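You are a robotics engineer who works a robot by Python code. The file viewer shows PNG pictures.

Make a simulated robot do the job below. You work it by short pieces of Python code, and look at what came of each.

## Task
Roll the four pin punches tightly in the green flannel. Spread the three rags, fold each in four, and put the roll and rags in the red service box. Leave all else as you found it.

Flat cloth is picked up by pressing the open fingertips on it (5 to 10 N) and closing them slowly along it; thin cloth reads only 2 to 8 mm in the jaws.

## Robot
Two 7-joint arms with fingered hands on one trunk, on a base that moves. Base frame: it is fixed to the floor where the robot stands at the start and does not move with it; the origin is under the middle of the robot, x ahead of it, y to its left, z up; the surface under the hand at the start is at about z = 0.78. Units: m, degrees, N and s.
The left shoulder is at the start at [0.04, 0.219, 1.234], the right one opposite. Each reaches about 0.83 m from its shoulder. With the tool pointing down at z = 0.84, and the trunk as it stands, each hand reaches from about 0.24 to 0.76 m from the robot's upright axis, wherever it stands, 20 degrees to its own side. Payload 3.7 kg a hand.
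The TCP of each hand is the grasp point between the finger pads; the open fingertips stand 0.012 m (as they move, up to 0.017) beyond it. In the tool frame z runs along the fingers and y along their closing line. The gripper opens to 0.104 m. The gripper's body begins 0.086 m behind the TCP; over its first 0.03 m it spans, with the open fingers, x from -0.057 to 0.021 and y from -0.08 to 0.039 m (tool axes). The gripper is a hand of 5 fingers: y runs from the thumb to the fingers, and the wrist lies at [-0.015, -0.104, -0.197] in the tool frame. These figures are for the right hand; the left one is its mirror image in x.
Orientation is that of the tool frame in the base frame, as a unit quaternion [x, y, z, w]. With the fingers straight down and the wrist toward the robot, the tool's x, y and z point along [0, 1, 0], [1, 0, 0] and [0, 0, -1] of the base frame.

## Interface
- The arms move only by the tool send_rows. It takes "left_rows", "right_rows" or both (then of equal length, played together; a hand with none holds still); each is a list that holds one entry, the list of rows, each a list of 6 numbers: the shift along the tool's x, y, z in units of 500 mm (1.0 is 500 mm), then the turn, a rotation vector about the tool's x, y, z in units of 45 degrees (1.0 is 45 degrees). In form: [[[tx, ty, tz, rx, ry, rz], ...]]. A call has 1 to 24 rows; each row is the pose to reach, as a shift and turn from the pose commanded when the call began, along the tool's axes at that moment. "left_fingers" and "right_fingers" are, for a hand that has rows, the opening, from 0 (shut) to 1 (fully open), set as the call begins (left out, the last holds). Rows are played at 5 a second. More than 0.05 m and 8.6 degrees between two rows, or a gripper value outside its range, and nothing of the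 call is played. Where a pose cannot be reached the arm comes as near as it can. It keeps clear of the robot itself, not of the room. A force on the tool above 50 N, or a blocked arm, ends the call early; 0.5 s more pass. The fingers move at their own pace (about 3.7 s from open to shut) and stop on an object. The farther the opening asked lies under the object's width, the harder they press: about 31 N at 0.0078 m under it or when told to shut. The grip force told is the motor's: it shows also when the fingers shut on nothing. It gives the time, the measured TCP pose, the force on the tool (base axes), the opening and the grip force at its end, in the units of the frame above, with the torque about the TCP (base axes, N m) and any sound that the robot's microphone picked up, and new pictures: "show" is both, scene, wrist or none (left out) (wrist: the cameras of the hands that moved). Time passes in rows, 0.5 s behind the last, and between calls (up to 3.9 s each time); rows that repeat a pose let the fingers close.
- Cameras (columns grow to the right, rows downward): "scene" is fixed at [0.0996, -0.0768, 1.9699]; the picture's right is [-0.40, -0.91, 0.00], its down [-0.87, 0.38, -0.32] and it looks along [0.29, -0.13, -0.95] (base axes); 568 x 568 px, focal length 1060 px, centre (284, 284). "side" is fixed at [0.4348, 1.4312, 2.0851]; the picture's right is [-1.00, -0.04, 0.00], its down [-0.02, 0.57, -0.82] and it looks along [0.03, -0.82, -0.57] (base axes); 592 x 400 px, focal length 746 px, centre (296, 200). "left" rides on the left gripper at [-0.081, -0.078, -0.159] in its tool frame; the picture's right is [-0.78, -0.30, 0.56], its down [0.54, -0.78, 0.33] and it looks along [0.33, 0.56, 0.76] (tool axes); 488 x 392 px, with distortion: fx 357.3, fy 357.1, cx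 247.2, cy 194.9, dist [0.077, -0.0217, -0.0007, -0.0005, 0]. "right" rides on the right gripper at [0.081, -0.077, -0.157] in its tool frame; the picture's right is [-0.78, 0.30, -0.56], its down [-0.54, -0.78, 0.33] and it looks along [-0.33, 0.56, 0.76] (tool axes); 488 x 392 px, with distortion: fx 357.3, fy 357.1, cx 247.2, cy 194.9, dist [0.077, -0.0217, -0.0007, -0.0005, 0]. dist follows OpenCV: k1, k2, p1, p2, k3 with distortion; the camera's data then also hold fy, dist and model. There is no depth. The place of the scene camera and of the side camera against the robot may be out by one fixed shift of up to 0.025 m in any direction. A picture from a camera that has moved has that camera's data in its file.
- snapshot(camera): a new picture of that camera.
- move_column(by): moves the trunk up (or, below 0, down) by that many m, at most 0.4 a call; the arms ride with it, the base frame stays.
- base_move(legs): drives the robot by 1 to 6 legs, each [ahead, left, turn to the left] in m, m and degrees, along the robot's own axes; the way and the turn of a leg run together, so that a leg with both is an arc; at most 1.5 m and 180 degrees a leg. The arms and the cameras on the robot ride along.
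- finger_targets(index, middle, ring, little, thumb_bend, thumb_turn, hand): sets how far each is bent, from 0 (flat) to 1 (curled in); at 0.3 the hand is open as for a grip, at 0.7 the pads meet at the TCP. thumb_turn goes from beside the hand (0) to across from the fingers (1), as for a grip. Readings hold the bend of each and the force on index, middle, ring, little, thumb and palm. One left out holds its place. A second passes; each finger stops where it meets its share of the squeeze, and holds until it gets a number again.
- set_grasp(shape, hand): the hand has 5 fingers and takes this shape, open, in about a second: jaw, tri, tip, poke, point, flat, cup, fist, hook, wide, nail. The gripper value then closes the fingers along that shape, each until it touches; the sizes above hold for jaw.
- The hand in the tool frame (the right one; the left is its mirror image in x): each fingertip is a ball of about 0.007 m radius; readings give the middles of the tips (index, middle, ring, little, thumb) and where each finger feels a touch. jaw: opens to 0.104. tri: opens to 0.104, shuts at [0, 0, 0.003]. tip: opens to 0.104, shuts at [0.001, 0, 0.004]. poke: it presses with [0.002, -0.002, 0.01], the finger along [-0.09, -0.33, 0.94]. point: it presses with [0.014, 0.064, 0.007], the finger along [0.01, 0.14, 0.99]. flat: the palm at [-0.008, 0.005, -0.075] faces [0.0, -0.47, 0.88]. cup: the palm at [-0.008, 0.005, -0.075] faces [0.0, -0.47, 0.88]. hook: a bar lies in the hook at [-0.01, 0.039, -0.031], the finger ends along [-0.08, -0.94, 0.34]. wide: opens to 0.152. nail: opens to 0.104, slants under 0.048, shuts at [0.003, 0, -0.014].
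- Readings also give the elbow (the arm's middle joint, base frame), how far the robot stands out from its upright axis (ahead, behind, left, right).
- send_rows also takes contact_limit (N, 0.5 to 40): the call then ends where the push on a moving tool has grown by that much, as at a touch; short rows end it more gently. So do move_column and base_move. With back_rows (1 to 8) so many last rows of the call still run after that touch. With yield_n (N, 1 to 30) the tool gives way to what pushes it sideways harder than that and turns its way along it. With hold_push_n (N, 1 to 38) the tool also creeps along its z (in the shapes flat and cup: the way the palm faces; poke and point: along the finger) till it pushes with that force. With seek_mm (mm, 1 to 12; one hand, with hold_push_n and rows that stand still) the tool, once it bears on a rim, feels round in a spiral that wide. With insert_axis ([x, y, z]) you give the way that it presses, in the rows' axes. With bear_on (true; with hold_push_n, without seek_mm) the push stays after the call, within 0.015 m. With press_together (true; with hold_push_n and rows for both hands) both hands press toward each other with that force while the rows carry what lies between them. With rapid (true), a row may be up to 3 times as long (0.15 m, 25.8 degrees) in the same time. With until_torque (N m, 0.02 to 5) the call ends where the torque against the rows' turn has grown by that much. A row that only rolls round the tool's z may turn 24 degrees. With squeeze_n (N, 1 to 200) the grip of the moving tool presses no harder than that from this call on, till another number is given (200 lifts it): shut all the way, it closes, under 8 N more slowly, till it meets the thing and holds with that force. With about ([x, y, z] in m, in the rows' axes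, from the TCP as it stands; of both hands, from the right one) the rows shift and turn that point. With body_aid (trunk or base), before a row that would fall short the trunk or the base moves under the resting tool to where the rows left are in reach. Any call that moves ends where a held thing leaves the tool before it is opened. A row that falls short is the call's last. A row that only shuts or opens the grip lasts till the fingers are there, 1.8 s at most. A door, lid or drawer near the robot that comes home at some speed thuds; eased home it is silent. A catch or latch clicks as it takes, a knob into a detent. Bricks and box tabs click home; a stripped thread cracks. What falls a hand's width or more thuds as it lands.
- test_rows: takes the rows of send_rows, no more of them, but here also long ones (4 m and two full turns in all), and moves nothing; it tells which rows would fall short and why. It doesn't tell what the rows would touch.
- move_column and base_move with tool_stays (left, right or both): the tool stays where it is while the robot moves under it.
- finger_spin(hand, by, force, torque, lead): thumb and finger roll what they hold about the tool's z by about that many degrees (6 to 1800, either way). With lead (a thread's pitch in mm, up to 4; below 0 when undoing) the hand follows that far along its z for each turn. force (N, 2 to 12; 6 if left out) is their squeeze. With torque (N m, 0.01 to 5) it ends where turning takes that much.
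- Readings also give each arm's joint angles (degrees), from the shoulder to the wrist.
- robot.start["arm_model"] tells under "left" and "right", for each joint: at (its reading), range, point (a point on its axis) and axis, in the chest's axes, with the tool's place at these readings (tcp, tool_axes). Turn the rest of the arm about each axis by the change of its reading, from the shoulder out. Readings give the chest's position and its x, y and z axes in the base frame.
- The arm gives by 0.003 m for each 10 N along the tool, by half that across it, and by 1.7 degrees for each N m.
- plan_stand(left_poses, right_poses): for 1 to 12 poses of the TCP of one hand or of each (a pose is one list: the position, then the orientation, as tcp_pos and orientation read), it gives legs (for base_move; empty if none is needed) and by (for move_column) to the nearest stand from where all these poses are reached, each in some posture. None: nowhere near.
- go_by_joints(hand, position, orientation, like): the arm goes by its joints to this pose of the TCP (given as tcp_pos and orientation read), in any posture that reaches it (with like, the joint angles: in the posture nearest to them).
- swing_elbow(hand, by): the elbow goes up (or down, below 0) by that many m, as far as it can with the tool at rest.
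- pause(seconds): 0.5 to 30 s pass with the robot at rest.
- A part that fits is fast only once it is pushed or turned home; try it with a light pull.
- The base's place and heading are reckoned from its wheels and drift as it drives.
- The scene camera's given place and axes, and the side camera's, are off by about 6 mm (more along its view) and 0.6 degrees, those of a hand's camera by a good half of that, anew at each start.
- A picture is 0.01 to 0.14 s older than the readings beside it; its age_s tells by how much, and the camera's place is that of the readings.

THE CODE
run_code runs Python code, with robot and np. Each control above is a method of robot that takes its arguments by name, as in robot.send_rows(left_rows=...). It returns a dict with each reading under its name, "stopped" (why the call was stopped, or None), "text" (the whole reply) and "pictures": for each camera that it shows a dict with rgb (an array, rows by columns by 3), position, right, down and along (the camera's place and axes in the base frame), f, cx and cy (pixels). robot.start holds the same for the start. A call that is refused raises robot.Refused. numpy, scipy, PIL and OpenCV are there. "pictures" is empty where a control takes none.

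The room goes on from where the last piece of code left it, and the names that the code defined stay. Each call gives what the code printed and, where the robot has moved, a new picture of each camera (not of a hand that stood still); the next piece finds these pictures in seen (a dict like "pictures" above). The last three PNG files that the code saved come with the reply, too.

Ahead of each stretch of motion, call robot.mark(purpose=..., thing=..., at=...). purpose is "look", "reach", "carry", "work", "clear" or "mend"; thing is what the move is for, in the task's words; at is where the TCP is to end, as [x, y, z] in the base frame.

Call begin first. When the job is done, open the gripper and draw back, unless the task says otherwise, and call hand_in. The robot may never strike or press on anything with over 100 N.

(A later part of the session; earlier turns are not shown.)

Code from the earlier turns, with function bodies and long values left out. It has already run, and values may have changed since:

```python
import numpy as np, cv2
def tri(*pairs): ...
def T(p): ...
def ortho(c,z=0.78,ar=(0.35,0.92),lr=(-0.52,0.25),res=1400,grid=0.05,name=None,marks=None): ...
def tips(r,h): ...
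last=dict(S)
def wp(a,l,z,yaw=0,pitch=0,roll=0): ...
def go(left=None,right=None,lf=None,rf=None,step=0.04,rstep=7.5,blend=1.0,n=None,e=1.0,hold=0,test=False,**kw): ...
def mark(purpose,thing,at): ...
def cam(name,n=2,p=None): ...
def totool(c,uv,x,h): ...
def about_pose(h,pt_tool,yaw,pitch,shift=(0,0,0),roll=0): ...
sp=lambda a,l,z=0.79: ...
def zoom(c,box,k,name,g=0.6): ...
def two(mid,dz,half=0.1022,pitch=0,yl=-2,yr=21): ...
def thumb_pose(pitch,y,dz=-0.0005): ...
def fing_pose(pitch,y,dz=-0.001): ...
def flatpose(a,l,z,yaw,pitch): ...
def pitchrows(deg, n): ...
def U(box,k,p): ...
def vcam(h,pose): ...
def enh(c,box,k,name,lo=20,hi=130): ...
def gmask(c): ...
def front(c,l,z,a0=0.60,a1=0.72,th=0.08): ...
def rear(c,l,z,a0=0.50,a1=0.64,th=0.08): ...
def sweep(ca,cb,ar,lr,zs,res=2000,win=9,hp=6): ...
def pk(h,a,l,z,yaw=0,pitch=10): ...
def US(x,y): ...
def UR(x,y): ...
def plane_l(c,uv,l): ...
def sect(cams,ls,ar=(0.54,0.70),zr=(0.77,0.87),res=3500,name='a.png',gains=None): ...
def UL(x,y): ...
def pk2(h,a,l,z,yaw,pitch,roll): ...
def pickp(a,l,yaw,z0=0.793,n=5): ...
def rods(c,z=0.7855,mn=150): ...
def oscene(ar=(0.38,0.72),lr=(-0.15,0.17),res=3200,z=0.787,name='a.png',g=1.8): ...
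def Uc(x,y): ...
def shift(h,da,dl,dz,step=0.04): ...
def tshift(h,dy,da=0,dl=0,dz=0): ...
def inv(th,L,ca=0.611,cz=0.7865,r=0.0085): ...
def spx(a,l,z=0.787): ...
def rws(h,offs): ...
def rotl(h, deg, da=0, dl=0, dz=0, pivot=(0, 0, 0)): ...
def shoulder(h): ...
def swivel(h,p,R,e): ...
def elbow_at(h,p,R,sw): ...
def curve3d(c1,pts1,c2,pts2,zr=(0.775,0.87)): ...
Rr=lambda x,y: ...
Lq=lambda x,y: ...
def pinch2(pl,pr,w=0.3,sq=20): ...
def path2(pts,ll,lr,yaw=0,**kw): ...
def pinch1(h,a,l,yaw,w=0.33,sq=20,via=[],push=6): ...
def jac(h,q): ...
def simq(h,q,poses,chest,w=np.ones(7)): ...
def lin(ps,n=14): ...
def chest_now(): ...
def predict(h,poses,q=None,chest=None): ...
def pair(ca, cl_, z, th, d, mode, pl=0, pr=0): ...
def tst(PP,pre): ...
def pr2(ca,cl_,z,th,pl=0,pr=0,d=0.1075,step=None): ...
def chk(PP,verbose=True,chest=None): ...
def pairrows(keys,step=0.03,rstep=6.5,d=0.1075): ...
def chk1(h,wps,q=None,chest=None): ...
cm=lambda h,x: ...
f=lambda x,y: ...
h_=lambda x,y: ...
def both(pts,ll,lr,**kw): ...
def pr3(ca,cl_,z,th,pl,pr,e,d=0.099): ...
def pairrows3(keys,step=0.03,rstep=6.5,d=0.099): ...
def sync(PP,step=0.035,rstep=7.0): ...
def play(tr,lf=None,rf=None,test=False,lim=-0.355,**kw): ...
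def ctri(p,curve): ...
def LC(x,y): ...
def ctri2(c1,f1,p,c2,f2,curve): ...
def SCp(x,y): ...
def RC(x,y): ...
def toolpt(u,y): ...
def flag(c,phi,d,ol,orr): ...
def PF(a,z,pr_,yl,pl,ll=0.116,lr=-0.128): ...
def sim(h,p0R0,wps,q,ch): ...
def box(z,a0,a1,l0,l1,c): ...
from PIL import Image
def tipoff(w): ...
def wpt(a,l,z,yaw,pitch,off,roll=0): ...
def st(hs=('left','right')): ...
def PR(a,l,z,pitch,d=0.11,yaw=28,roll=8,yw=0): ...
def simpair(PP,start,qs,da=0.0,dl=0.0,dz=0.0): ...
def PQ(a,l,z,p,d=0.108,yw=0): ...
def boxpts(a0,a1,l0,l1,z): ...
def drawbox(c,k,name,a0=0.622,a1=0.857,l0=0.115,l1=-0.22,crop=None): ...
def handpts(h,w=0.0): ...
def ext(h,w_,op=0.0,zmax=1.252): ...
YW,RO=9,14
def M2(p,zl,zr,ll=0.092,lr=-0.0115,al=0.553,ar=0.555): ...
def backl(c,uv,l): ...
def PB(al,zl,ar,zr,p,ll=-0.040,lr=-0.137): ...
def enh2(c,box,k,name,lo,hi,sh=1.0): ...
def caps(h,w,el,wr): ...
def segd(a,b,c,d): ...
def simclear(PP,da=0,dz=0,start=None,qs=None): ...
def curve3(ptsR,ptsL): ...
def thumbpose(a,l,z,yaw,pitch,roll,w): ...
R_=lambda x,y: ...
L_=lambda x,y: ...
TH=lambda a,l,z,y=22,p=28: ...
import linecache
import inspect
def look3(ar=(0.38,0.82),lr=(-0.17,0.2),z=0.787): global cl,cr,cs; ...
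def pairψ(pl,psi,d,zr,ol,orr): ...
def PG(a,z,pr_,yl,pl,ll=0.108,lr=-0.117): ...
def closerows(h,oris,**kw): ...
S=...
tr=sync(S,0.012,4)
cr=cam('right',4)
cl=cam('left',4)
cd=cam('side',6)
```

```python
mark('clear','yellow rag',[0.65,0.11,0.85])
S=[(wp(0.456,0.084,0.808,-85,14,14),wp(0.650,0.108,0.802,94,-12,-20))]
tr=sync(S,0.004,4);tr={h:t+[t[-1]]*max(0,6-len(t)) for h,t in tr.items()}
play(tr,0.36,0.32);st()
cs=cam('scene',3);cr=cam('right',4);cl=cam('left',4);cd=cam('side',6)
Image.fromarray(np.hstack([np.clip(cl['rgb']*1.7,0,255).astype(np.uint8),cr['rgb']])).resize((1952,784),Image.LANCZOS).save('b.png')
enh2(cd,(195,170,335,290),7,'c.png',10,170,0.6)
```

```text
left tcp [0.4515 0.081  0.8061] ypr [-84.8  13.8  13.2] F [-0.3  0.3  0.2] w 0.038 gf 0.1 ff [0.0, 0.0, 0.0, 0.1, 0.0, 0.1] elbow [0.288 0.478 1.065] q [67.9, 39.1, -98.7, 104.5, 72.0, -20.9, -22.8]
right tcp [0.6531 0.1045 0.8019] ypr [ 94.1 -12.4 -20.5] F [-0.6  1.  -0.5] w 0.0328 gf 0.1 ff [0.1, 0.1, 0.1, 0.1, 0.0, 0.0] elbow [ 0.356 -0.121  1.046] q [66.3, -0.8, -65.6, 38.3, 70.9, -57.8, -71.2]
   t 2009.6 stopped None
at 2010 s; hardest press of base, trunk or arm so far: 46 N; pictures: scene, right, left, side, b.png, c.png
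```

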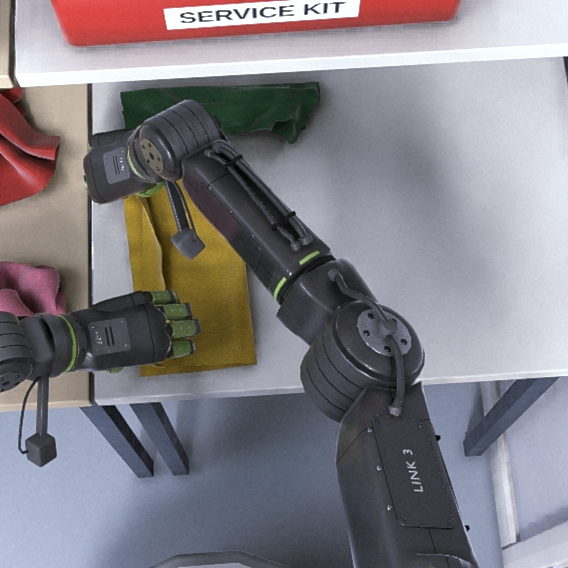

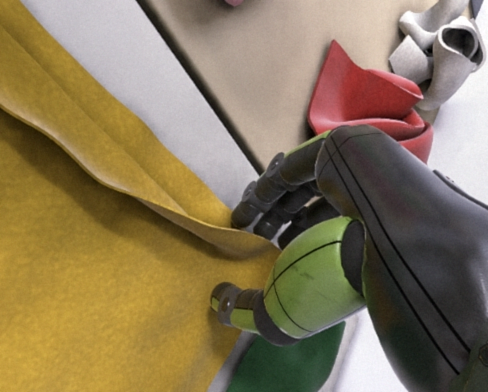

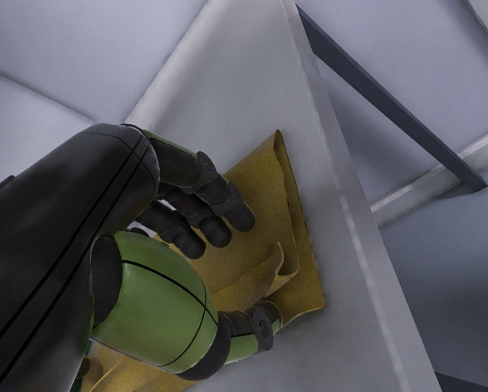

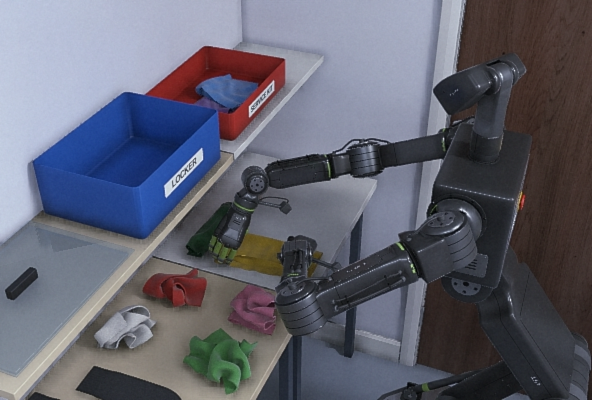

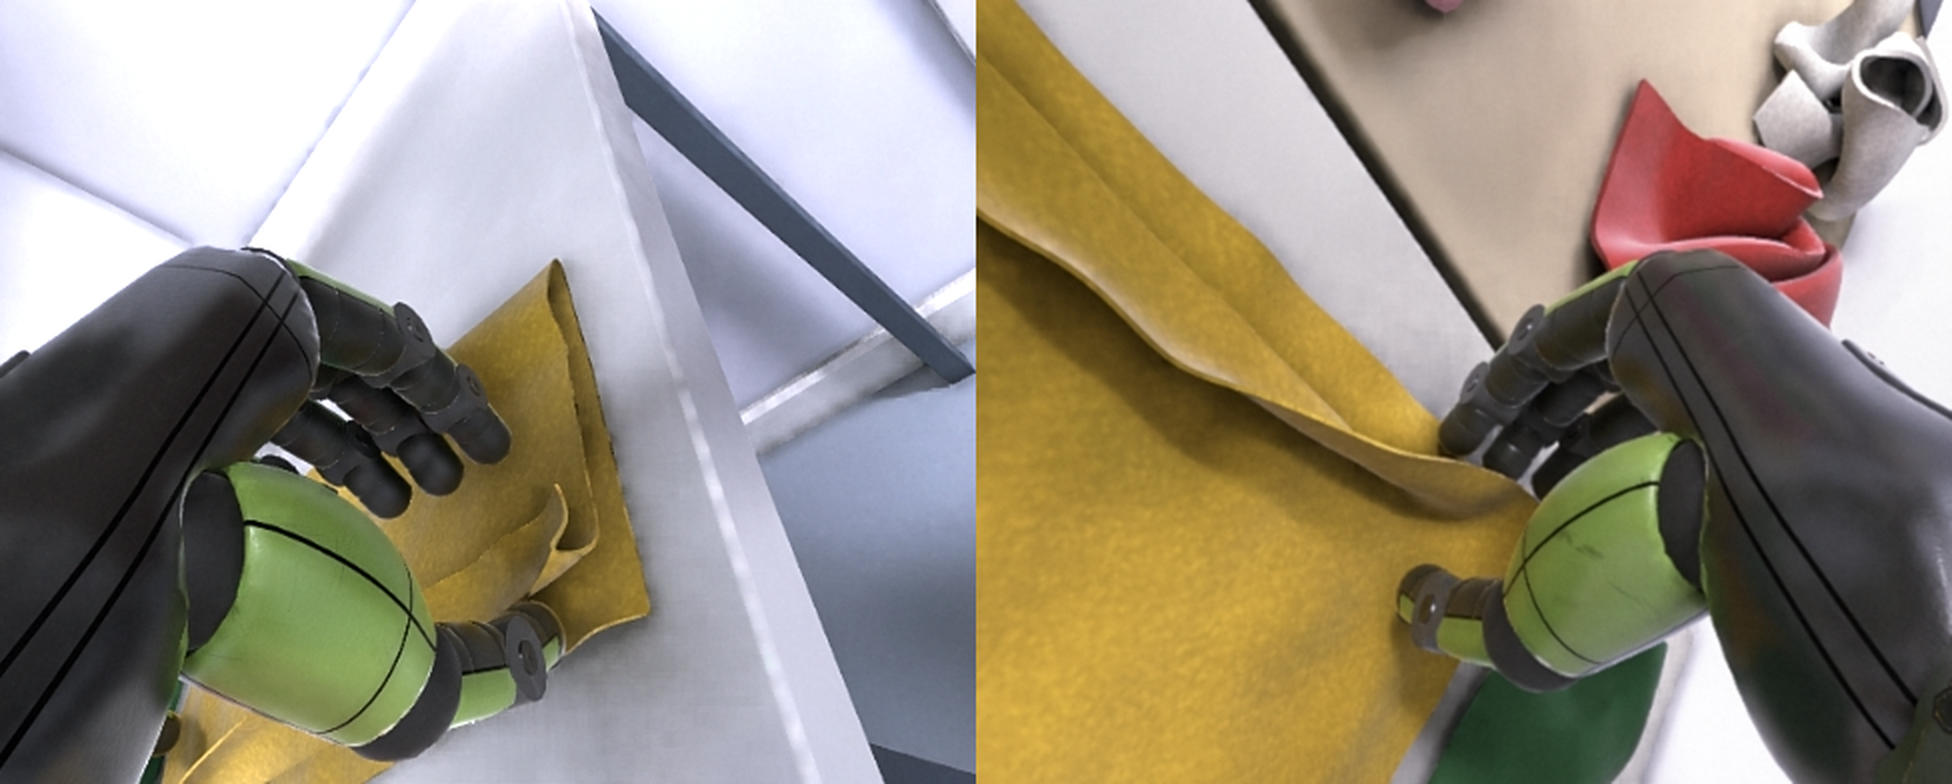

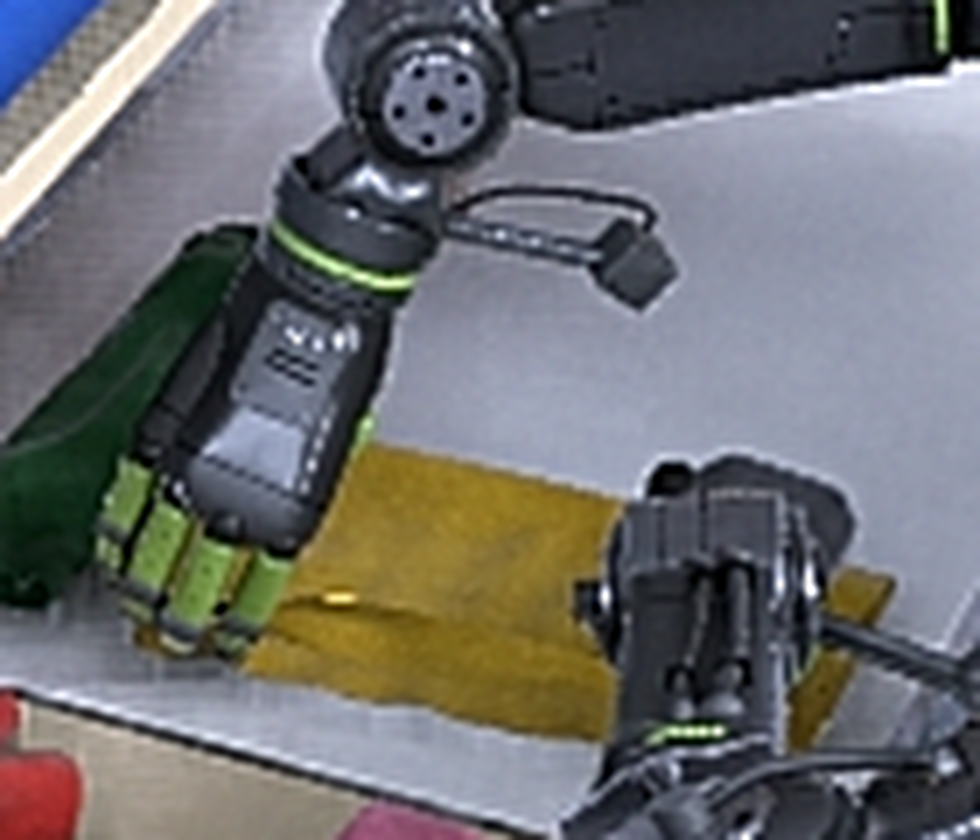

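```python
print(T(tips(last,'left').T).T.round(4))
p,e=tri((cl,(279,243)),(cs,(170,352)));print(T(p).round(3))
idx=np.array([-0.006,0.007+0.052*0.36,0.004])
IX=lambda a,l,z,p=-8,ro=7:wpt(a,l,z,-87,p,idx,ro)
S=[(wp(0.4515,0.081,0.807,-85,10,12),wp(0.653,0.112,0.822,92,-8,-20)),(IX(0.456,0.054,0.803,0,10),wp(0.65,0.09,0.865,75,-2,-16)),(IX(0.457,0.052,0.7945),wp(0.62,0.0,0.875,40,6,-6))]
simclear(S)
tr=sync(S,0.025,8);play(tr,test='q');play(tr);st()
print(T(tips(last,'left').T).T.round(4))
look3((0.38,0.76),(-0.10,0.2),0.784)
```

```text
[[0.4486 0.054  0.8073]
 [0.4662 0.056  0.8115]
 [0.4809 0.0599 0.8181]
 [0.4929 0.0619 0.8329]
 [0.4502 0.1066 0.7969]]
[0.448 0.068 0.787]
l [0.451 0.081 0.807] el [0.3  0.47 1.07] wr [0.41 0.22 0.98] mg 40 q4 | r [0.653 0.112 0.822] el [ 0.36 -0.13  1.05] wr [0.6  0.03 1.03] mg 21 q2 |  clear 0.030 palm2-cam
l [0.46  0.08  0.808] el [0.32 0.44 1.09] wr [0.43 0.18 1.  ] mg 40 q4 | r [0.65  0.09  0.865] el [ 0.36 -0.18  1.05] wr [0.59 0.01 1.06] mg 23 q2 |  clear 0.038 wrist-cam
l [0.461 0.077 0.803] el [0.34 0.41 1.1 ] wr [0.45 0.15 1.01] mg 44 q4 | r [ 0.62  -0.     0.875] el [ 0.31 -0.28  1.01] wr [ 0.52 -0.08  1.06] mg 32 q2 |  clear 0.041 wrist-cam
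left n 9 elbow l min 0.412 max 0.474 zmin 1.067 zmax 1.098 amax 0.341 wrist l min 0.152 q end [  78.   25. -102.   95.   80.  -44.  -20.] margin [ 92.  48.  45.  40.  84.  71. 150.]
right n 9 elbow l min -0.276 max -0.123 zmin 1.014 zmax 1.047 amax 0.358 wrist l min -0.076 q end [ 56.  28. -57.  86.  47. -59.   7.] margin [104.  23.  83.  38.  92.  56. 102.]
left tcp [0.4614 0.0766 0.803 ] ypr [-87.3  -7.8   7.4] F [-0.4 -0.3  0.4] w 0.038 gf 0.2 ff [0.0, 0.1, 0.0, 0.0, 0.1, 0.1] elbow [0.339 0.413 1.098] q [77.6, 25.6, -101.7, 95.6, 79.1, -44.5, -19.7]
right tcp [0.6191 0.0001 0.875 ] ypr [39.8  6.4 -6. ] F [-0.2  1.  -0.4] w 0.0328 gf 0.1 ff [0.0, 0.1, 0.1, 0.1, 0.0, 0.0] elbow [ 0.31  -0.278  1.011] q [55.5, 27.8, -56.4, 87.0, 46.3, -59.7, 8.4]
   t 2012.6 stopped None
[[0.4567 0.0511 0.7949]
 [0.4748 0.0511 0.7972]
 [0.49   0.0512 0.8028]
 [0.5041 0.0481 0.8155]
 [0.4608 0.1039 0.8038]]
at 2013 s; hardest press of base, trunk or arm so far: 46 N; pictures: scene, right, left, side, a.png, b.png, c.png
```

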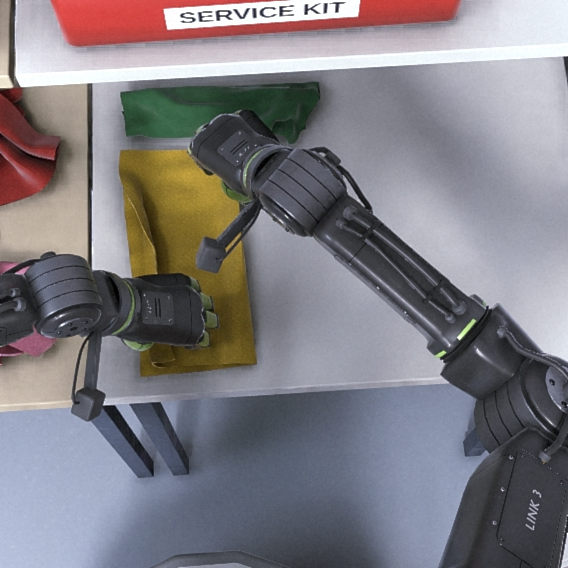

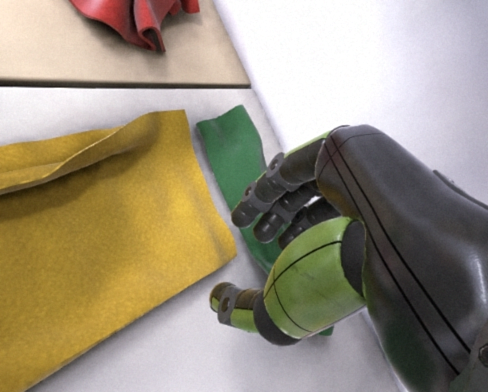

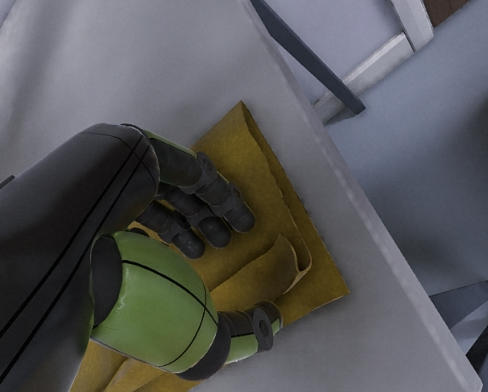

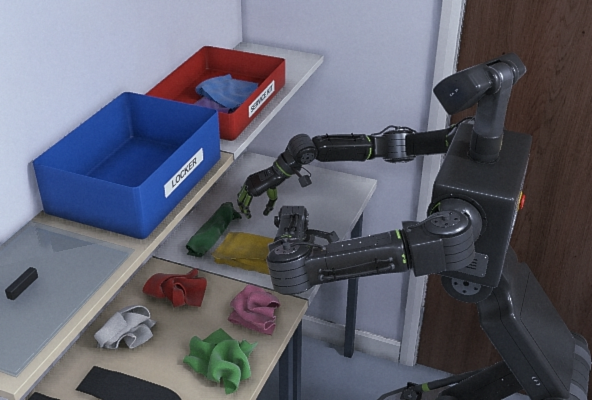

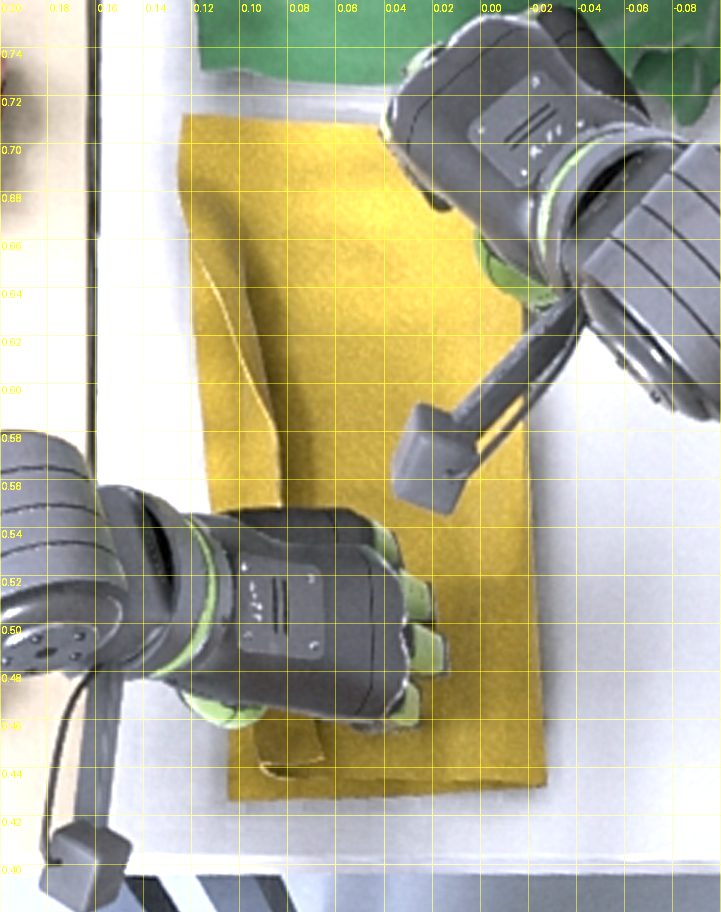

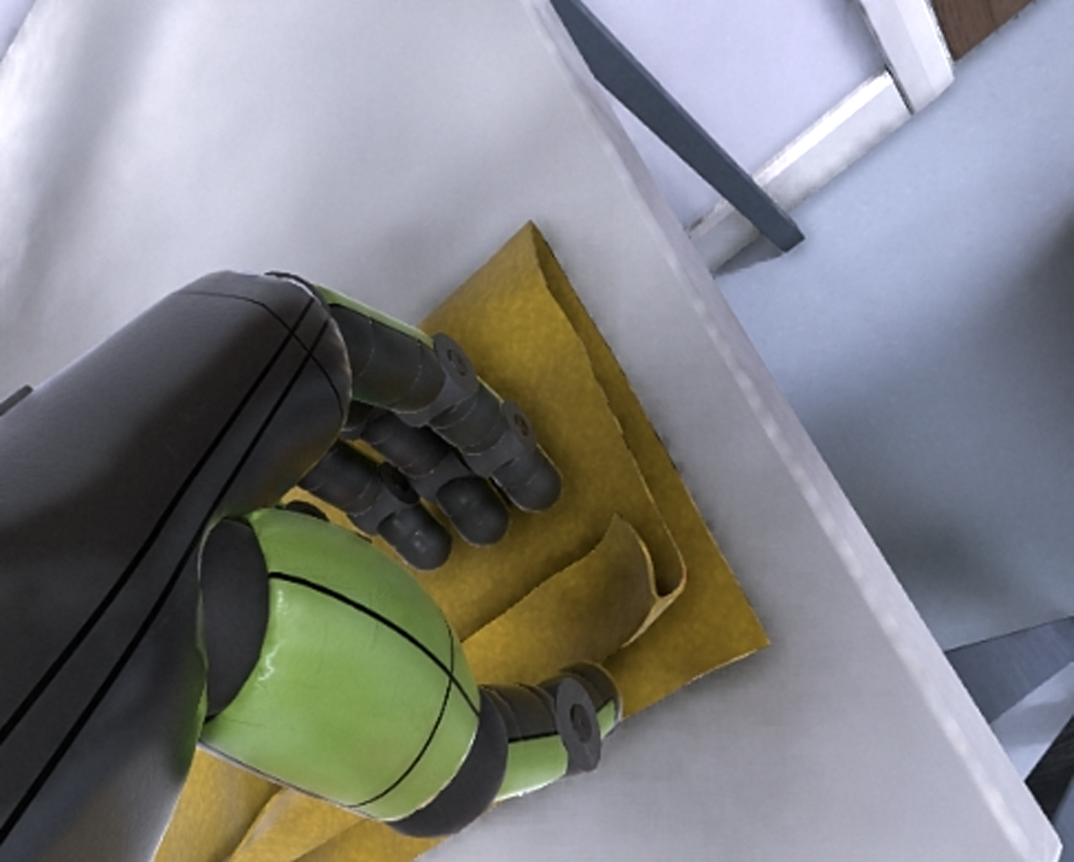

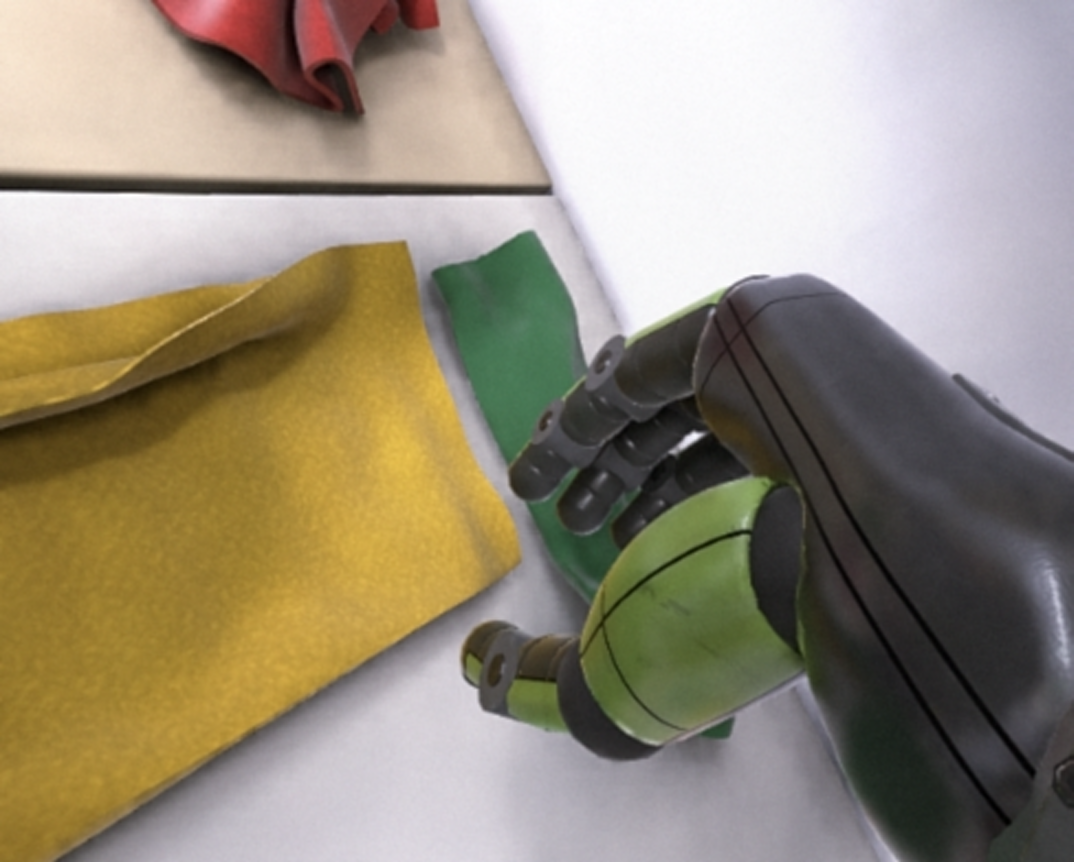

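```python
mark('work','yellow rag: turn the hem out',[0.465,0.145,0.80])
go(left=[IX(0.458,0.058,0.7925,-8,4),IX(0.459,0.082,0.7925,-9,4),IX(0.459,0.094,0.795,-10,4)],step=0.006,contact_limit=3);st('left')
cl=cam('left',3);im0=cl['rgb']
go(left=[IX(0.459,0.112,0.798,-12,4),IX(0.459,0.124,0.802,-13,4)],step=0.008,contact_limit=3);st('left')
cl=cam('left',3);cr=cam('right',3);cs=cam('scene',2)
Image.fromarray(np.clip(np.hstack([im0,cl['rgb']])*1.7,0,255).astype(np.uint8)).resize((1952,784),Image.LANCZOS).save('b.png')
oscene((0.38,0.76),(-0.10,0.2),2400,0.784,'a.png',1.6)
```

```text
left tcp [0.4634 0.1193 0.8038] ypr [-86.6 -10.2   3.8] F [-0.5 -0.4  0.2] w 0.038 gf 0.0 ff [0.0, 0.0, 0.0, 0.0, 0.1, 0.0] elbow [0.329 0.436 1.105] q [78.5, 30.1, -101.8, 95.1, 86.2, -47.5, -25.8]
   t 2015.0 stopped None
left tcp [0.4627 0.1491 0.8119] ypr [-87.  -12.9   3.9] F [-0.4 -0.4  0.4] w 0.038 gf 0.1 ff [0.1, 0.0, 0.0, 0.1, 0.0, 0.0] elbow [0.321 0.451 1.114] q [80.1, 33.4, -101.9, 97.1, 86.8, -50.6, -27.5]
   t 2016.7 stopped None
at 2017 s; hardest press of base, trunk or arm so far: 46 N; pictures: scene, left, side, b.png, a.png
```

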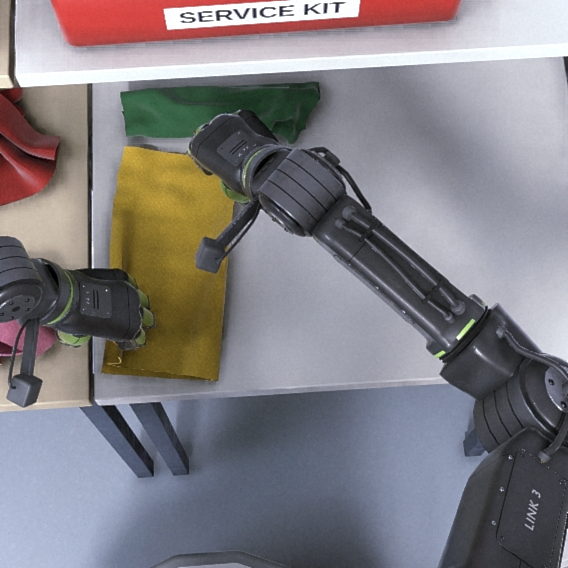

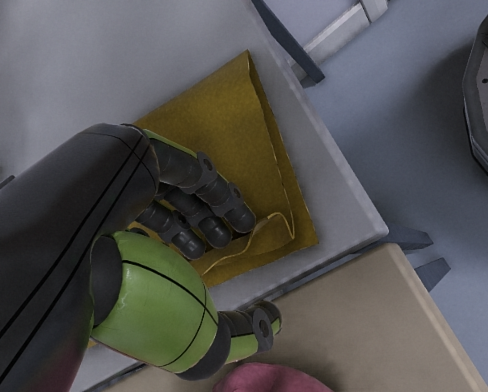

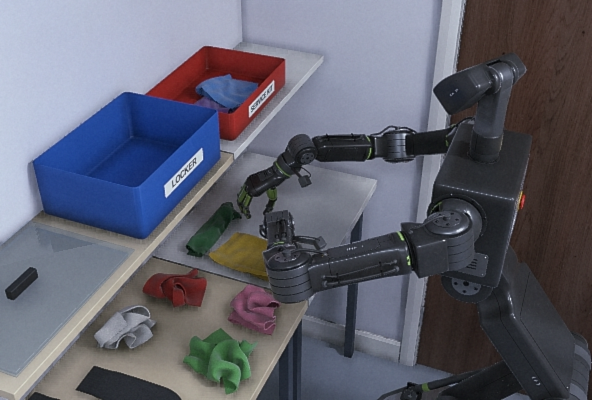

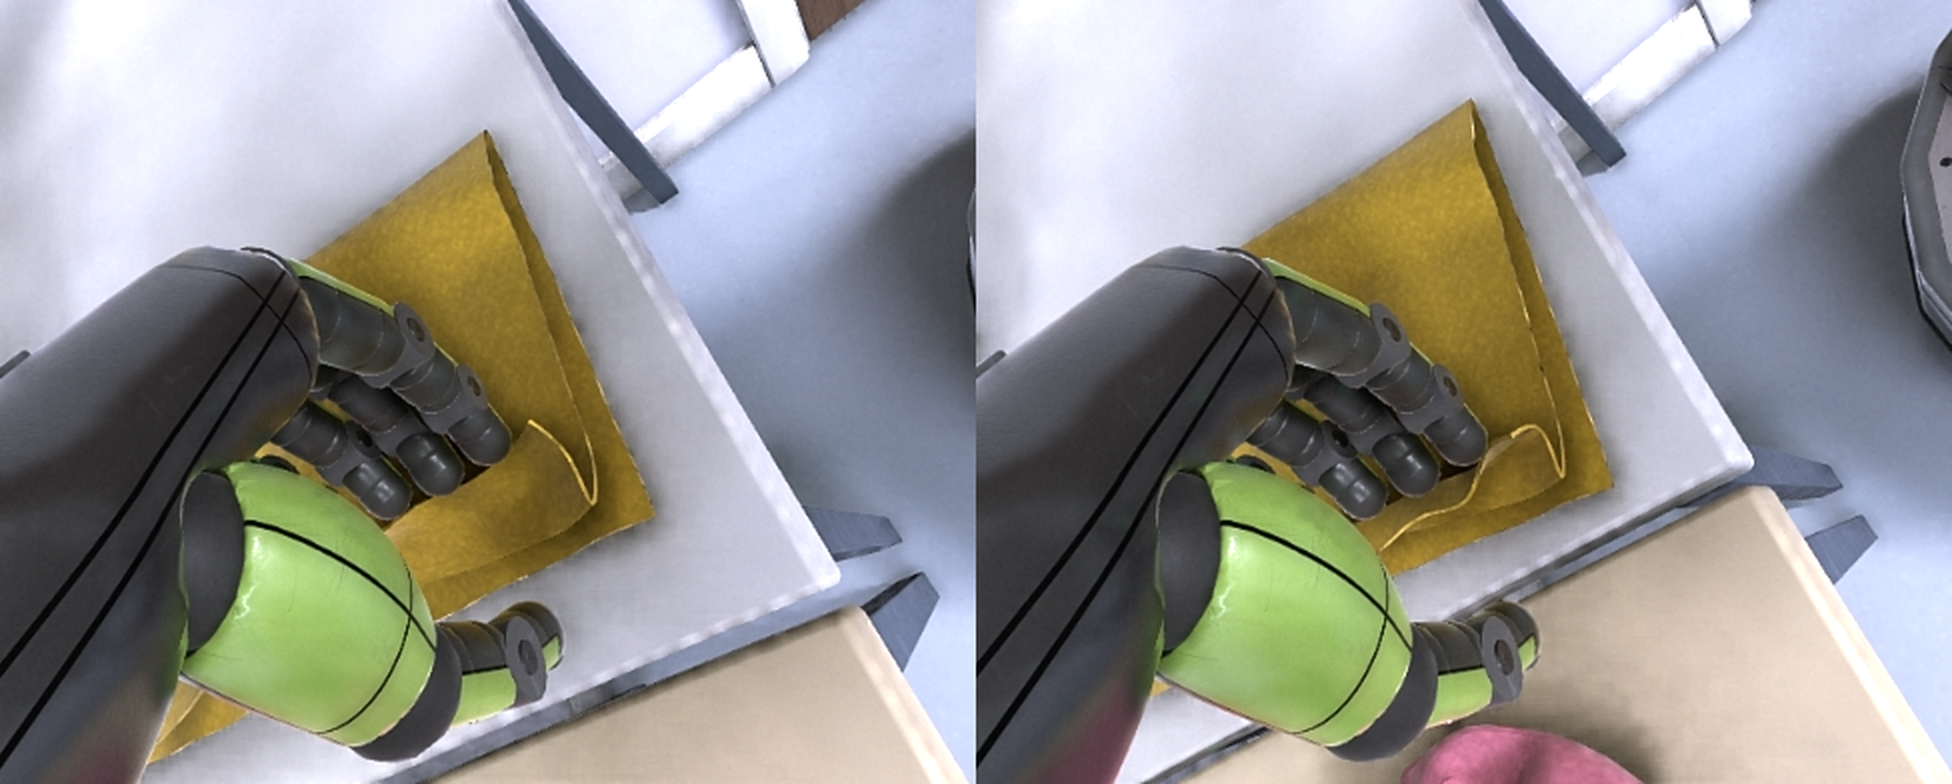

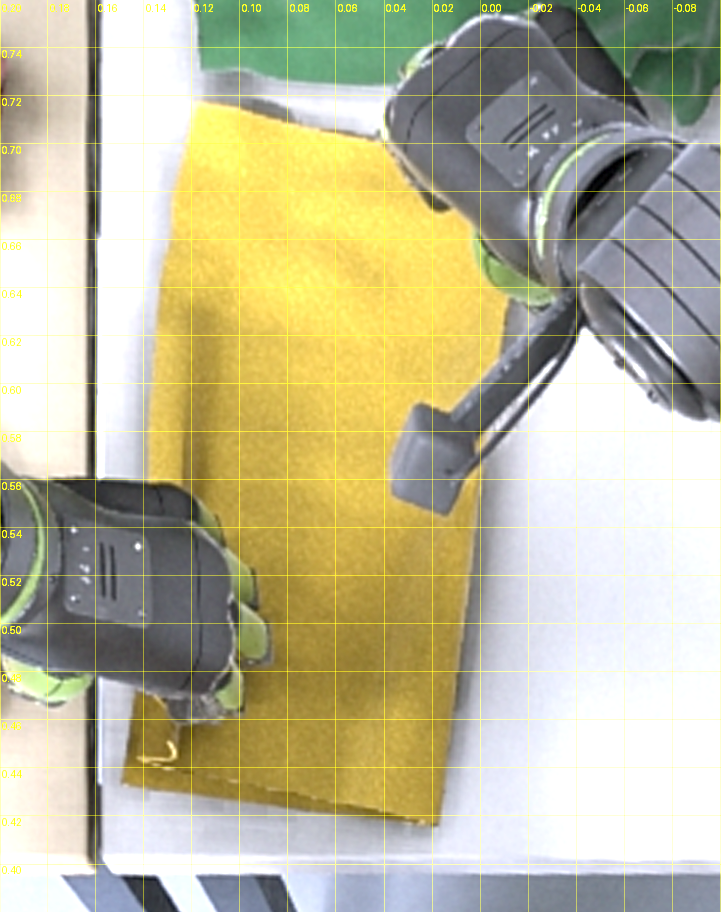

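```python
go(left=[IX(0.452,0.134,0.805,-17,4),IX(0.447,0.146,0.806,-21,4),IX(0.446,0.151,0.808,-22,4)],step=0.006,rstep=3);st('left')
cl=cam('left',3);im0=cl['rgb']
go(left=[IX(0.446,0.153,0.835,-16,4),wp(0.48,0.155,0.875,-55,0,2)],step=0.02);st('left')
cl=cam('left',3);cr=cam('right',3);cs=cam('scene',2)
Image.fromarray(np.clip(np.hstack([im0,cl['rgb']])*1.7,0,255).astype(np.uint8)).resize((1952,784),Image.LANCZOS).save('b.png')
oscene((0.38,0.76),(-0.10,0.24),2400,0.784,'a.png',1.6)
```

```text
left tcp [0.4507 0.1738 0.8215] ypr [-87.1 -22.2   4.1] F [-0.3 -0.6  0.3] w 0.038 gf 0.0 ff [0.1, 0.0, 0.1, 0.0, 0.0, 0.0] elbow [0.327 0.447 1.136] q [84.9, 32.4, -105.8, 100.4, 83.8, -57.5, -21.3]
   t 2018.5 stopped None
left tcp [0.4803 0.1546 0.8749] ypr [-55.2   0.2   1.7] F [-0.5 -0.2  0.3] w 0.038 gf 0.2 ff [0.1, 0.1, 0.0, 0.0, 0.0, 0.0] elbow [0.289 0.499 1.131] q [82.5, 44.1, -98.1, 109.7, 68.8, -43.3, 15.8]
   t 2020.4 stopped None
at 2020 s; hardest press of base, trunk or arm so far: 46 N; pictures: scene, left, side, b.png, a.png
```

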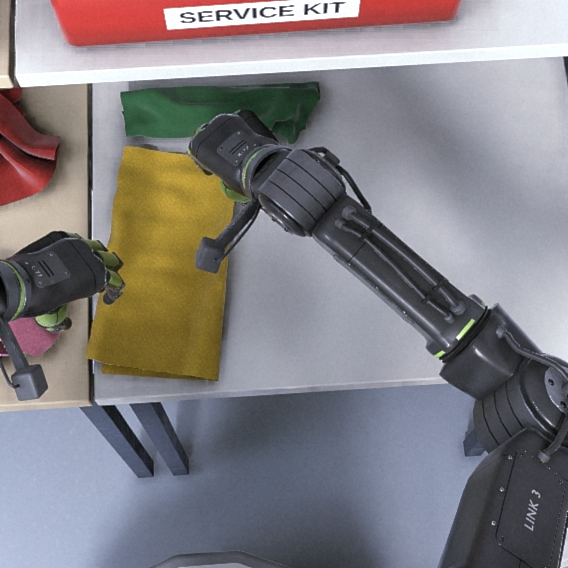

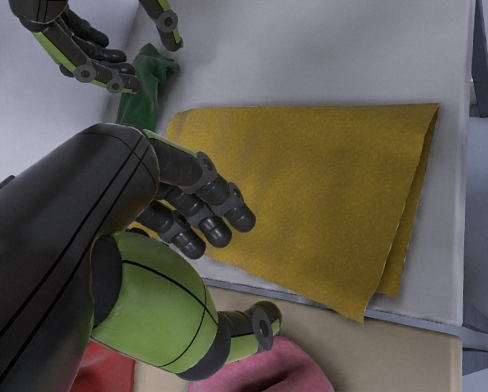

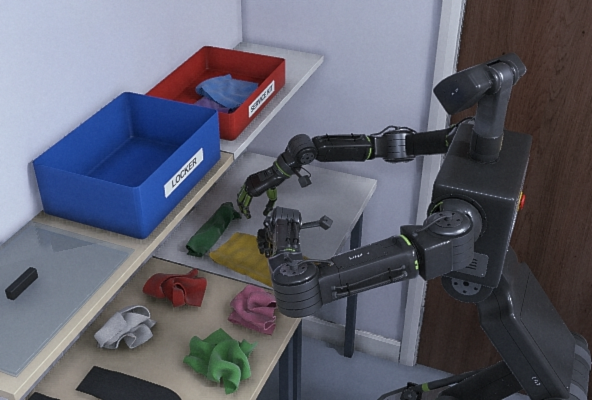

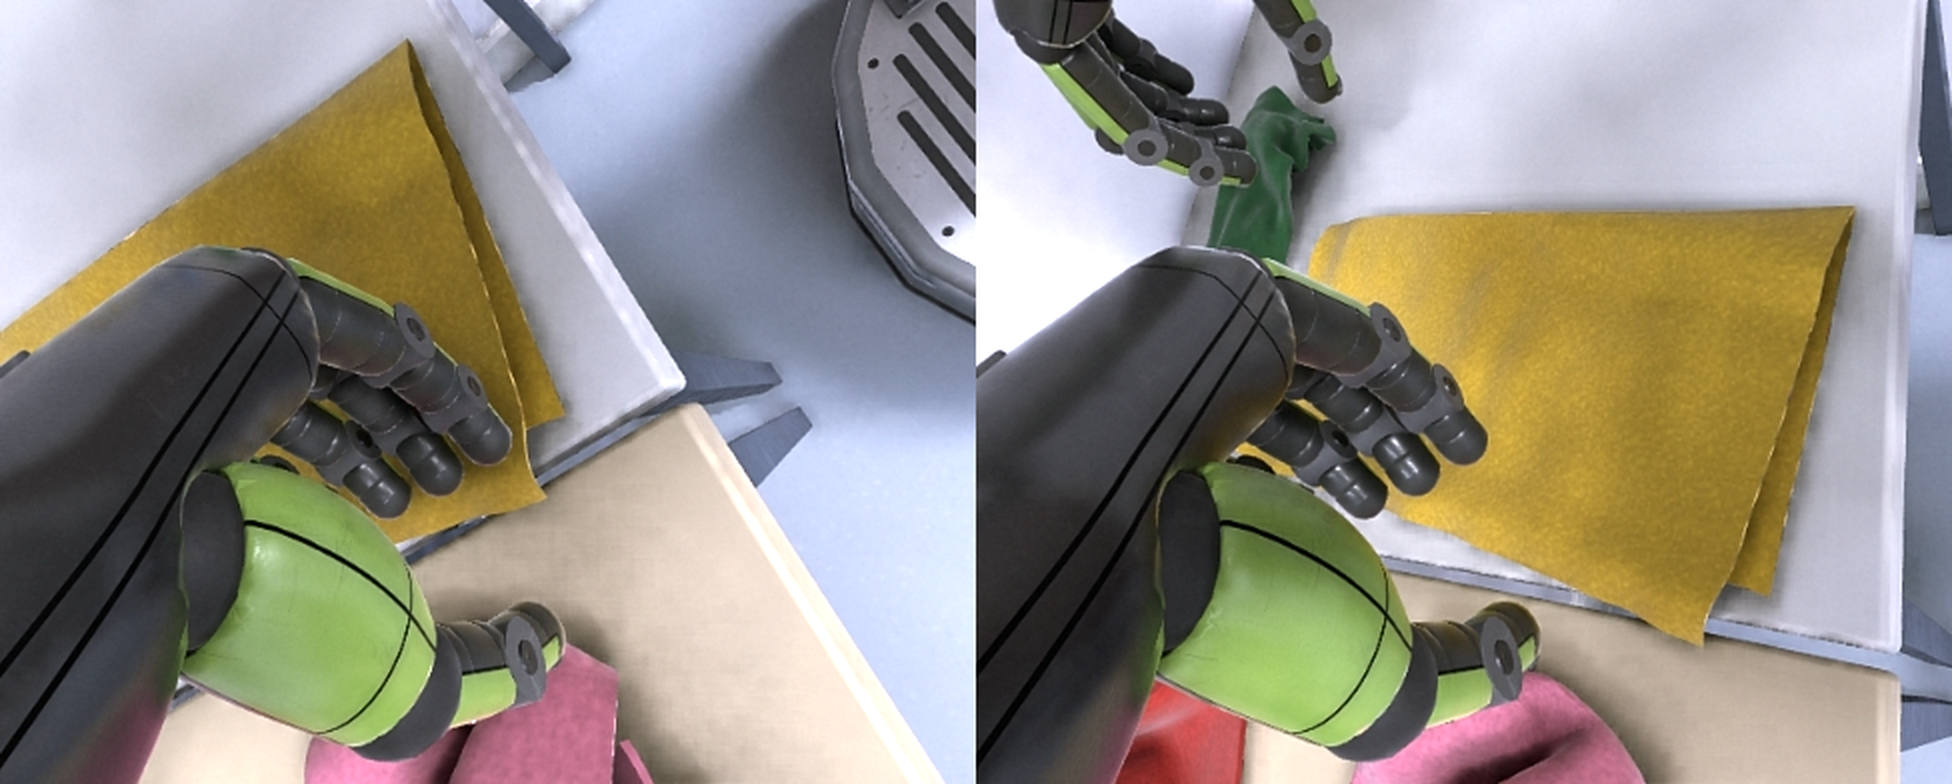

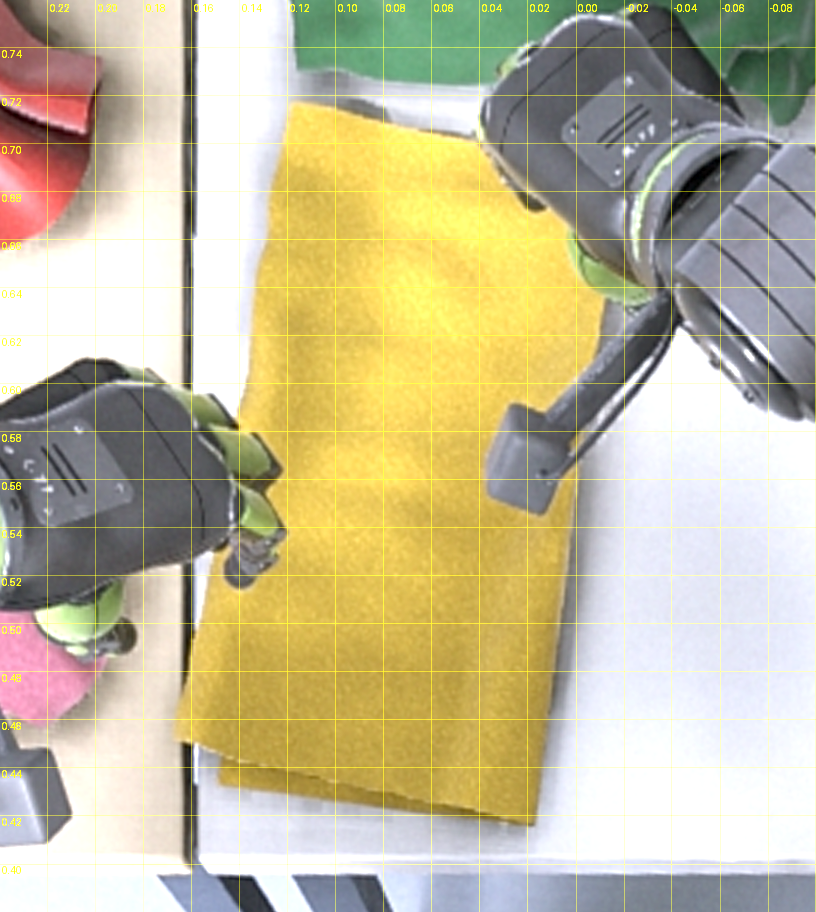

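```python
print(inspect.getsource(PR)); print(YW,RO)
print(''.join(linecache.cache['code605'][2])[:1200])
cr=cam('right',4);cl=cam('left',4)
ortho(cr,0.784,(0.56,0.76),(-0.06,0.18),3500,0.02,'a.png')
ortho(cl,0.784,(0.40,0.74),(-0.06,0.18),2800,0.02,'b.png')
```

```text
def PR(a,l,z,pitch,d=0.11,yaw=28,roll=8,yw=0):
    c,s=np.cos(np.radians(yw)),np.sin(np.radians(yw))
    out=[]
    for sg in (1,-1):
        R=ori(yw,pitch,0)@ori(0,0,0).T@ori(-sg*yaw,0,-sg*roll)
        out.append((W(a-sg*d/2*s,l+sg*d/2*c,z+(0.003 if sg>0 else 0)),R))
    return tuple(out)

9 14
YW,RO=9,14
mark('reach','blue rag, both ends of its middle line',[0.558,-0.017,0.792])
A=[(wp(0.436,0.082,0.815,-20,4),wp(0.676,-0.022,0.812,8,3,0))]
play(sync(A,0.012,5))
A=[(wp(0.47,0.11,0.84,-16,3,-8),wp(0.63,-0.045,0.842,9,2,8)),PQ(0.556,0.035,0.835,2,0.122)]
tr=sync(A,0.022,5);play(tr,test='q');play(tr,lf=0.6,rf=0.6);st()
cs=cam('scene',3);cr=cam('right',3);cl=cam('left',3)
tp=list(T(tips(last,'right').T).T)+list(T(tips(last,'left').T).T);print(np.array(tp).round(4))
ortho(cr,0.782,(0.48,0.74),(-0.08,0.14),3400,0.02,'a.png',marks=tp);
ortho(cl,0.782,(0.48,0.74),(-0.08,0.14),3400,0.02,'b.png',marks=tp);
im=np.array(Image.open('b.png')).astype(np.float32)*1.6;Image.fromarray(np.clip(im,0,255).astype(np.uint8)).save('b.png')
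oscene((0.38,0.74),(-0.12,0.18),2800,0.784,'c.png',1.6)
at 2020 s; hardest press of base, trunk or arm so far: 46 N; pictures: a.png, b.png
```

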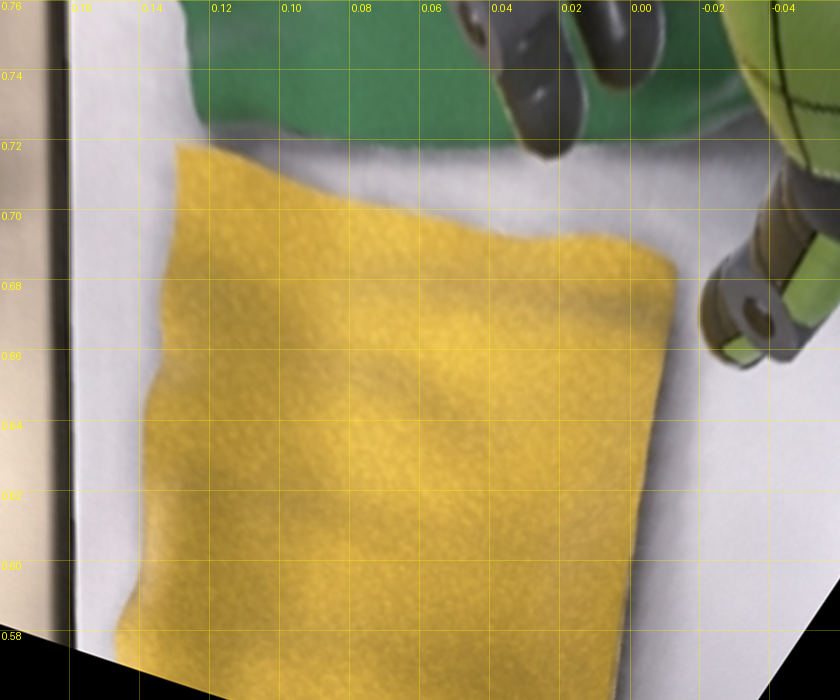

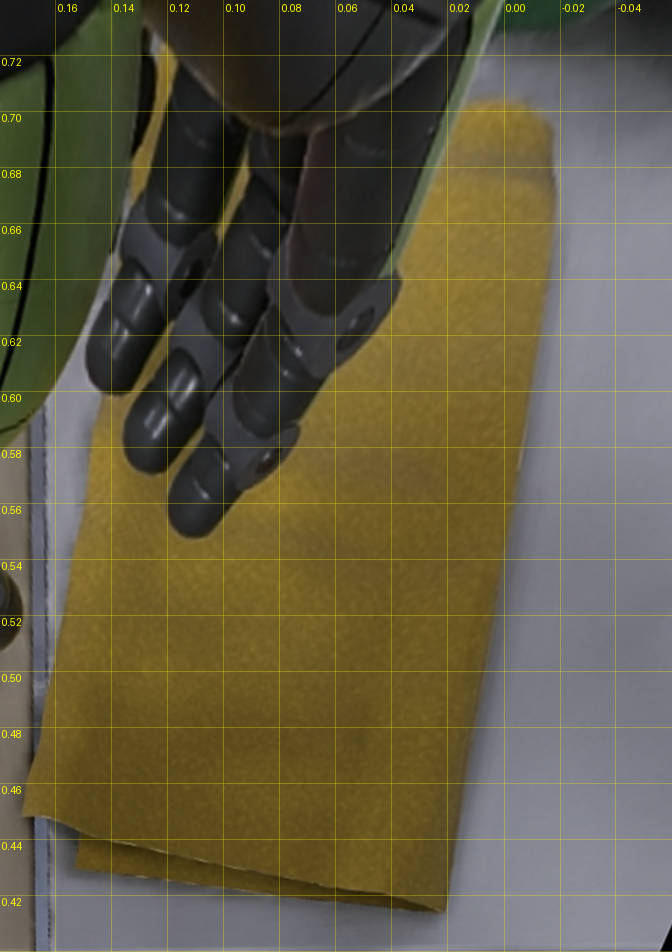

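```python
mark('reach','yellow rag: both ends of its middle line',[0.5535,0.022,0.792])
A=[(wp(0.53,0.15,0.868,-32,3,-6),wp(0.58,-0.005,0.862,16,4,4)),PQ(0.562,0.0705,0.835,2.8,0.112,-10)]
simclear(A+[PQ(0.562,0.0705,0.793,2.8,0.0985,-10)])
tr=sync(A,0.022,6);play(tr,test='q');play(tr,lf=0.6,rf=0.6);st()
cs=cam('scene',3);cr=cam('right',3);cl=cam('left',3)
tp=list(T(tips(last,'right').T).T)+list(T(tips(last,'left').T).T);print(np.array(tp).round(4))
ortho(cr,0.783,(0.48,0.74),(-0.04,0.18),3400,0.02,'a.png',marks=tp);
ortho(cl,0.783,(0.48,0.74),(-0.04,0.18),3400,0.02,'b.png',marks=tp);
im=np.array(Image.open('b.png')).astype(np.float32)*1.6;Image.fromarray(np.clip(im,0,255).astype(np.uint8)).save('b.png')
```

```text
l [0.53  0.15  0.868] el [0.3  0.49 1.11] wr [0.45 0.24 1.06] mg 34 q4 | r [ 0.58  -0.005  0.862] el [ 0.29 -0.28  0.98] wr [ 0.47 -0.07  1.05] mg 44 q6 |  clear 0.066 cam-cam
l [0.572 0.126 0.838] el [0.31 0.45 1.08] wr [0.48 0.22 1.02] mg 41 q4 | r [0.552 0.015 0.835] el [ 0.26 -0.27  0.95] wr [ 0.44 -0.04  1.02] mg 41 q6 |  clear 0.006 cam-cam
l [0.571 0.119 0.796] el [0.31 0.44 1.06] wr [0.48 0.21 0.98] mg 53 q2 | r [0.553 0.022 0.793] el [ 0.25 -0.26  0.93] wr [ 0.44 -0.04  0.98] mg 41 q6 |  clear -0.008 cam-cam
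left n 9 elbow l min 0.452 max 0.498 zmin 1.079 zmax 1.128 amax 0.314 wrist l min 0.220 q end [ 72.  33. -91.  90.  53. -42.  54.] margin [ 88.  56.  49.  36.  96.  71. 118.]
right n 9 elbow l min -0.280 max -0.266 zmin 0.947 zmax 1.008 amax 0.307 wrist l min -0.074 q end [ 39.  25. -50. 102.  21. -74.  60.] margin [105.  48.  91.  42. 119.  41. 112.]
left tcp [0.5714 0.1259 0.8378] ypr [-18.9   2.7 -13.5] F [-0.5  0.   0.5] w 0.0614 gf 0.0 ff [0.1, 0.0, 0.1, 0.0, 0.0, 0.1] elbow [0.312 0.453 1.08 ] q [71.9, 33.7, -90.5, 91.2, 52.3, -42.6, 54.4]
right tcp [0.552  0.0155 0.8351] ypr [-1.   2.5 13.8] F [-0.2  0.8 -0.4] w 0.0632 gf 0.0 ff [0.0, 0.0, 0.0, 0.0, 0.1, 0.1] elbow [ 0.259 -0.266  0.944] q [38.7, 24.9, -49.5, 102.4, 20.7, -74.6, 59.4]
   t 2022.7 stopped None
[[ 0.5904  0.0214  0.8347]
 [ 0.5903  0.0054  0.8299]
 [ 0.5912 -0.0127  0.8297]
 [ 0.5917 -0.0296  0.8387]
 [ 0.5128  0.0168  0.8311]
 [ 0.6049  0.1077  0.8367]
 [ 0.6111  0.1227  0.8334]
 [ 0.6161  0.1395  0.8328]
 [ 0.6245  0.1554  0.841 ]
 [ 0.5345  0.138   0.8336]]
at 2023 s; hardest press of base, trunk or arm so far: 46 N; pictures: scene, right, left, side, a.png, b.png
```

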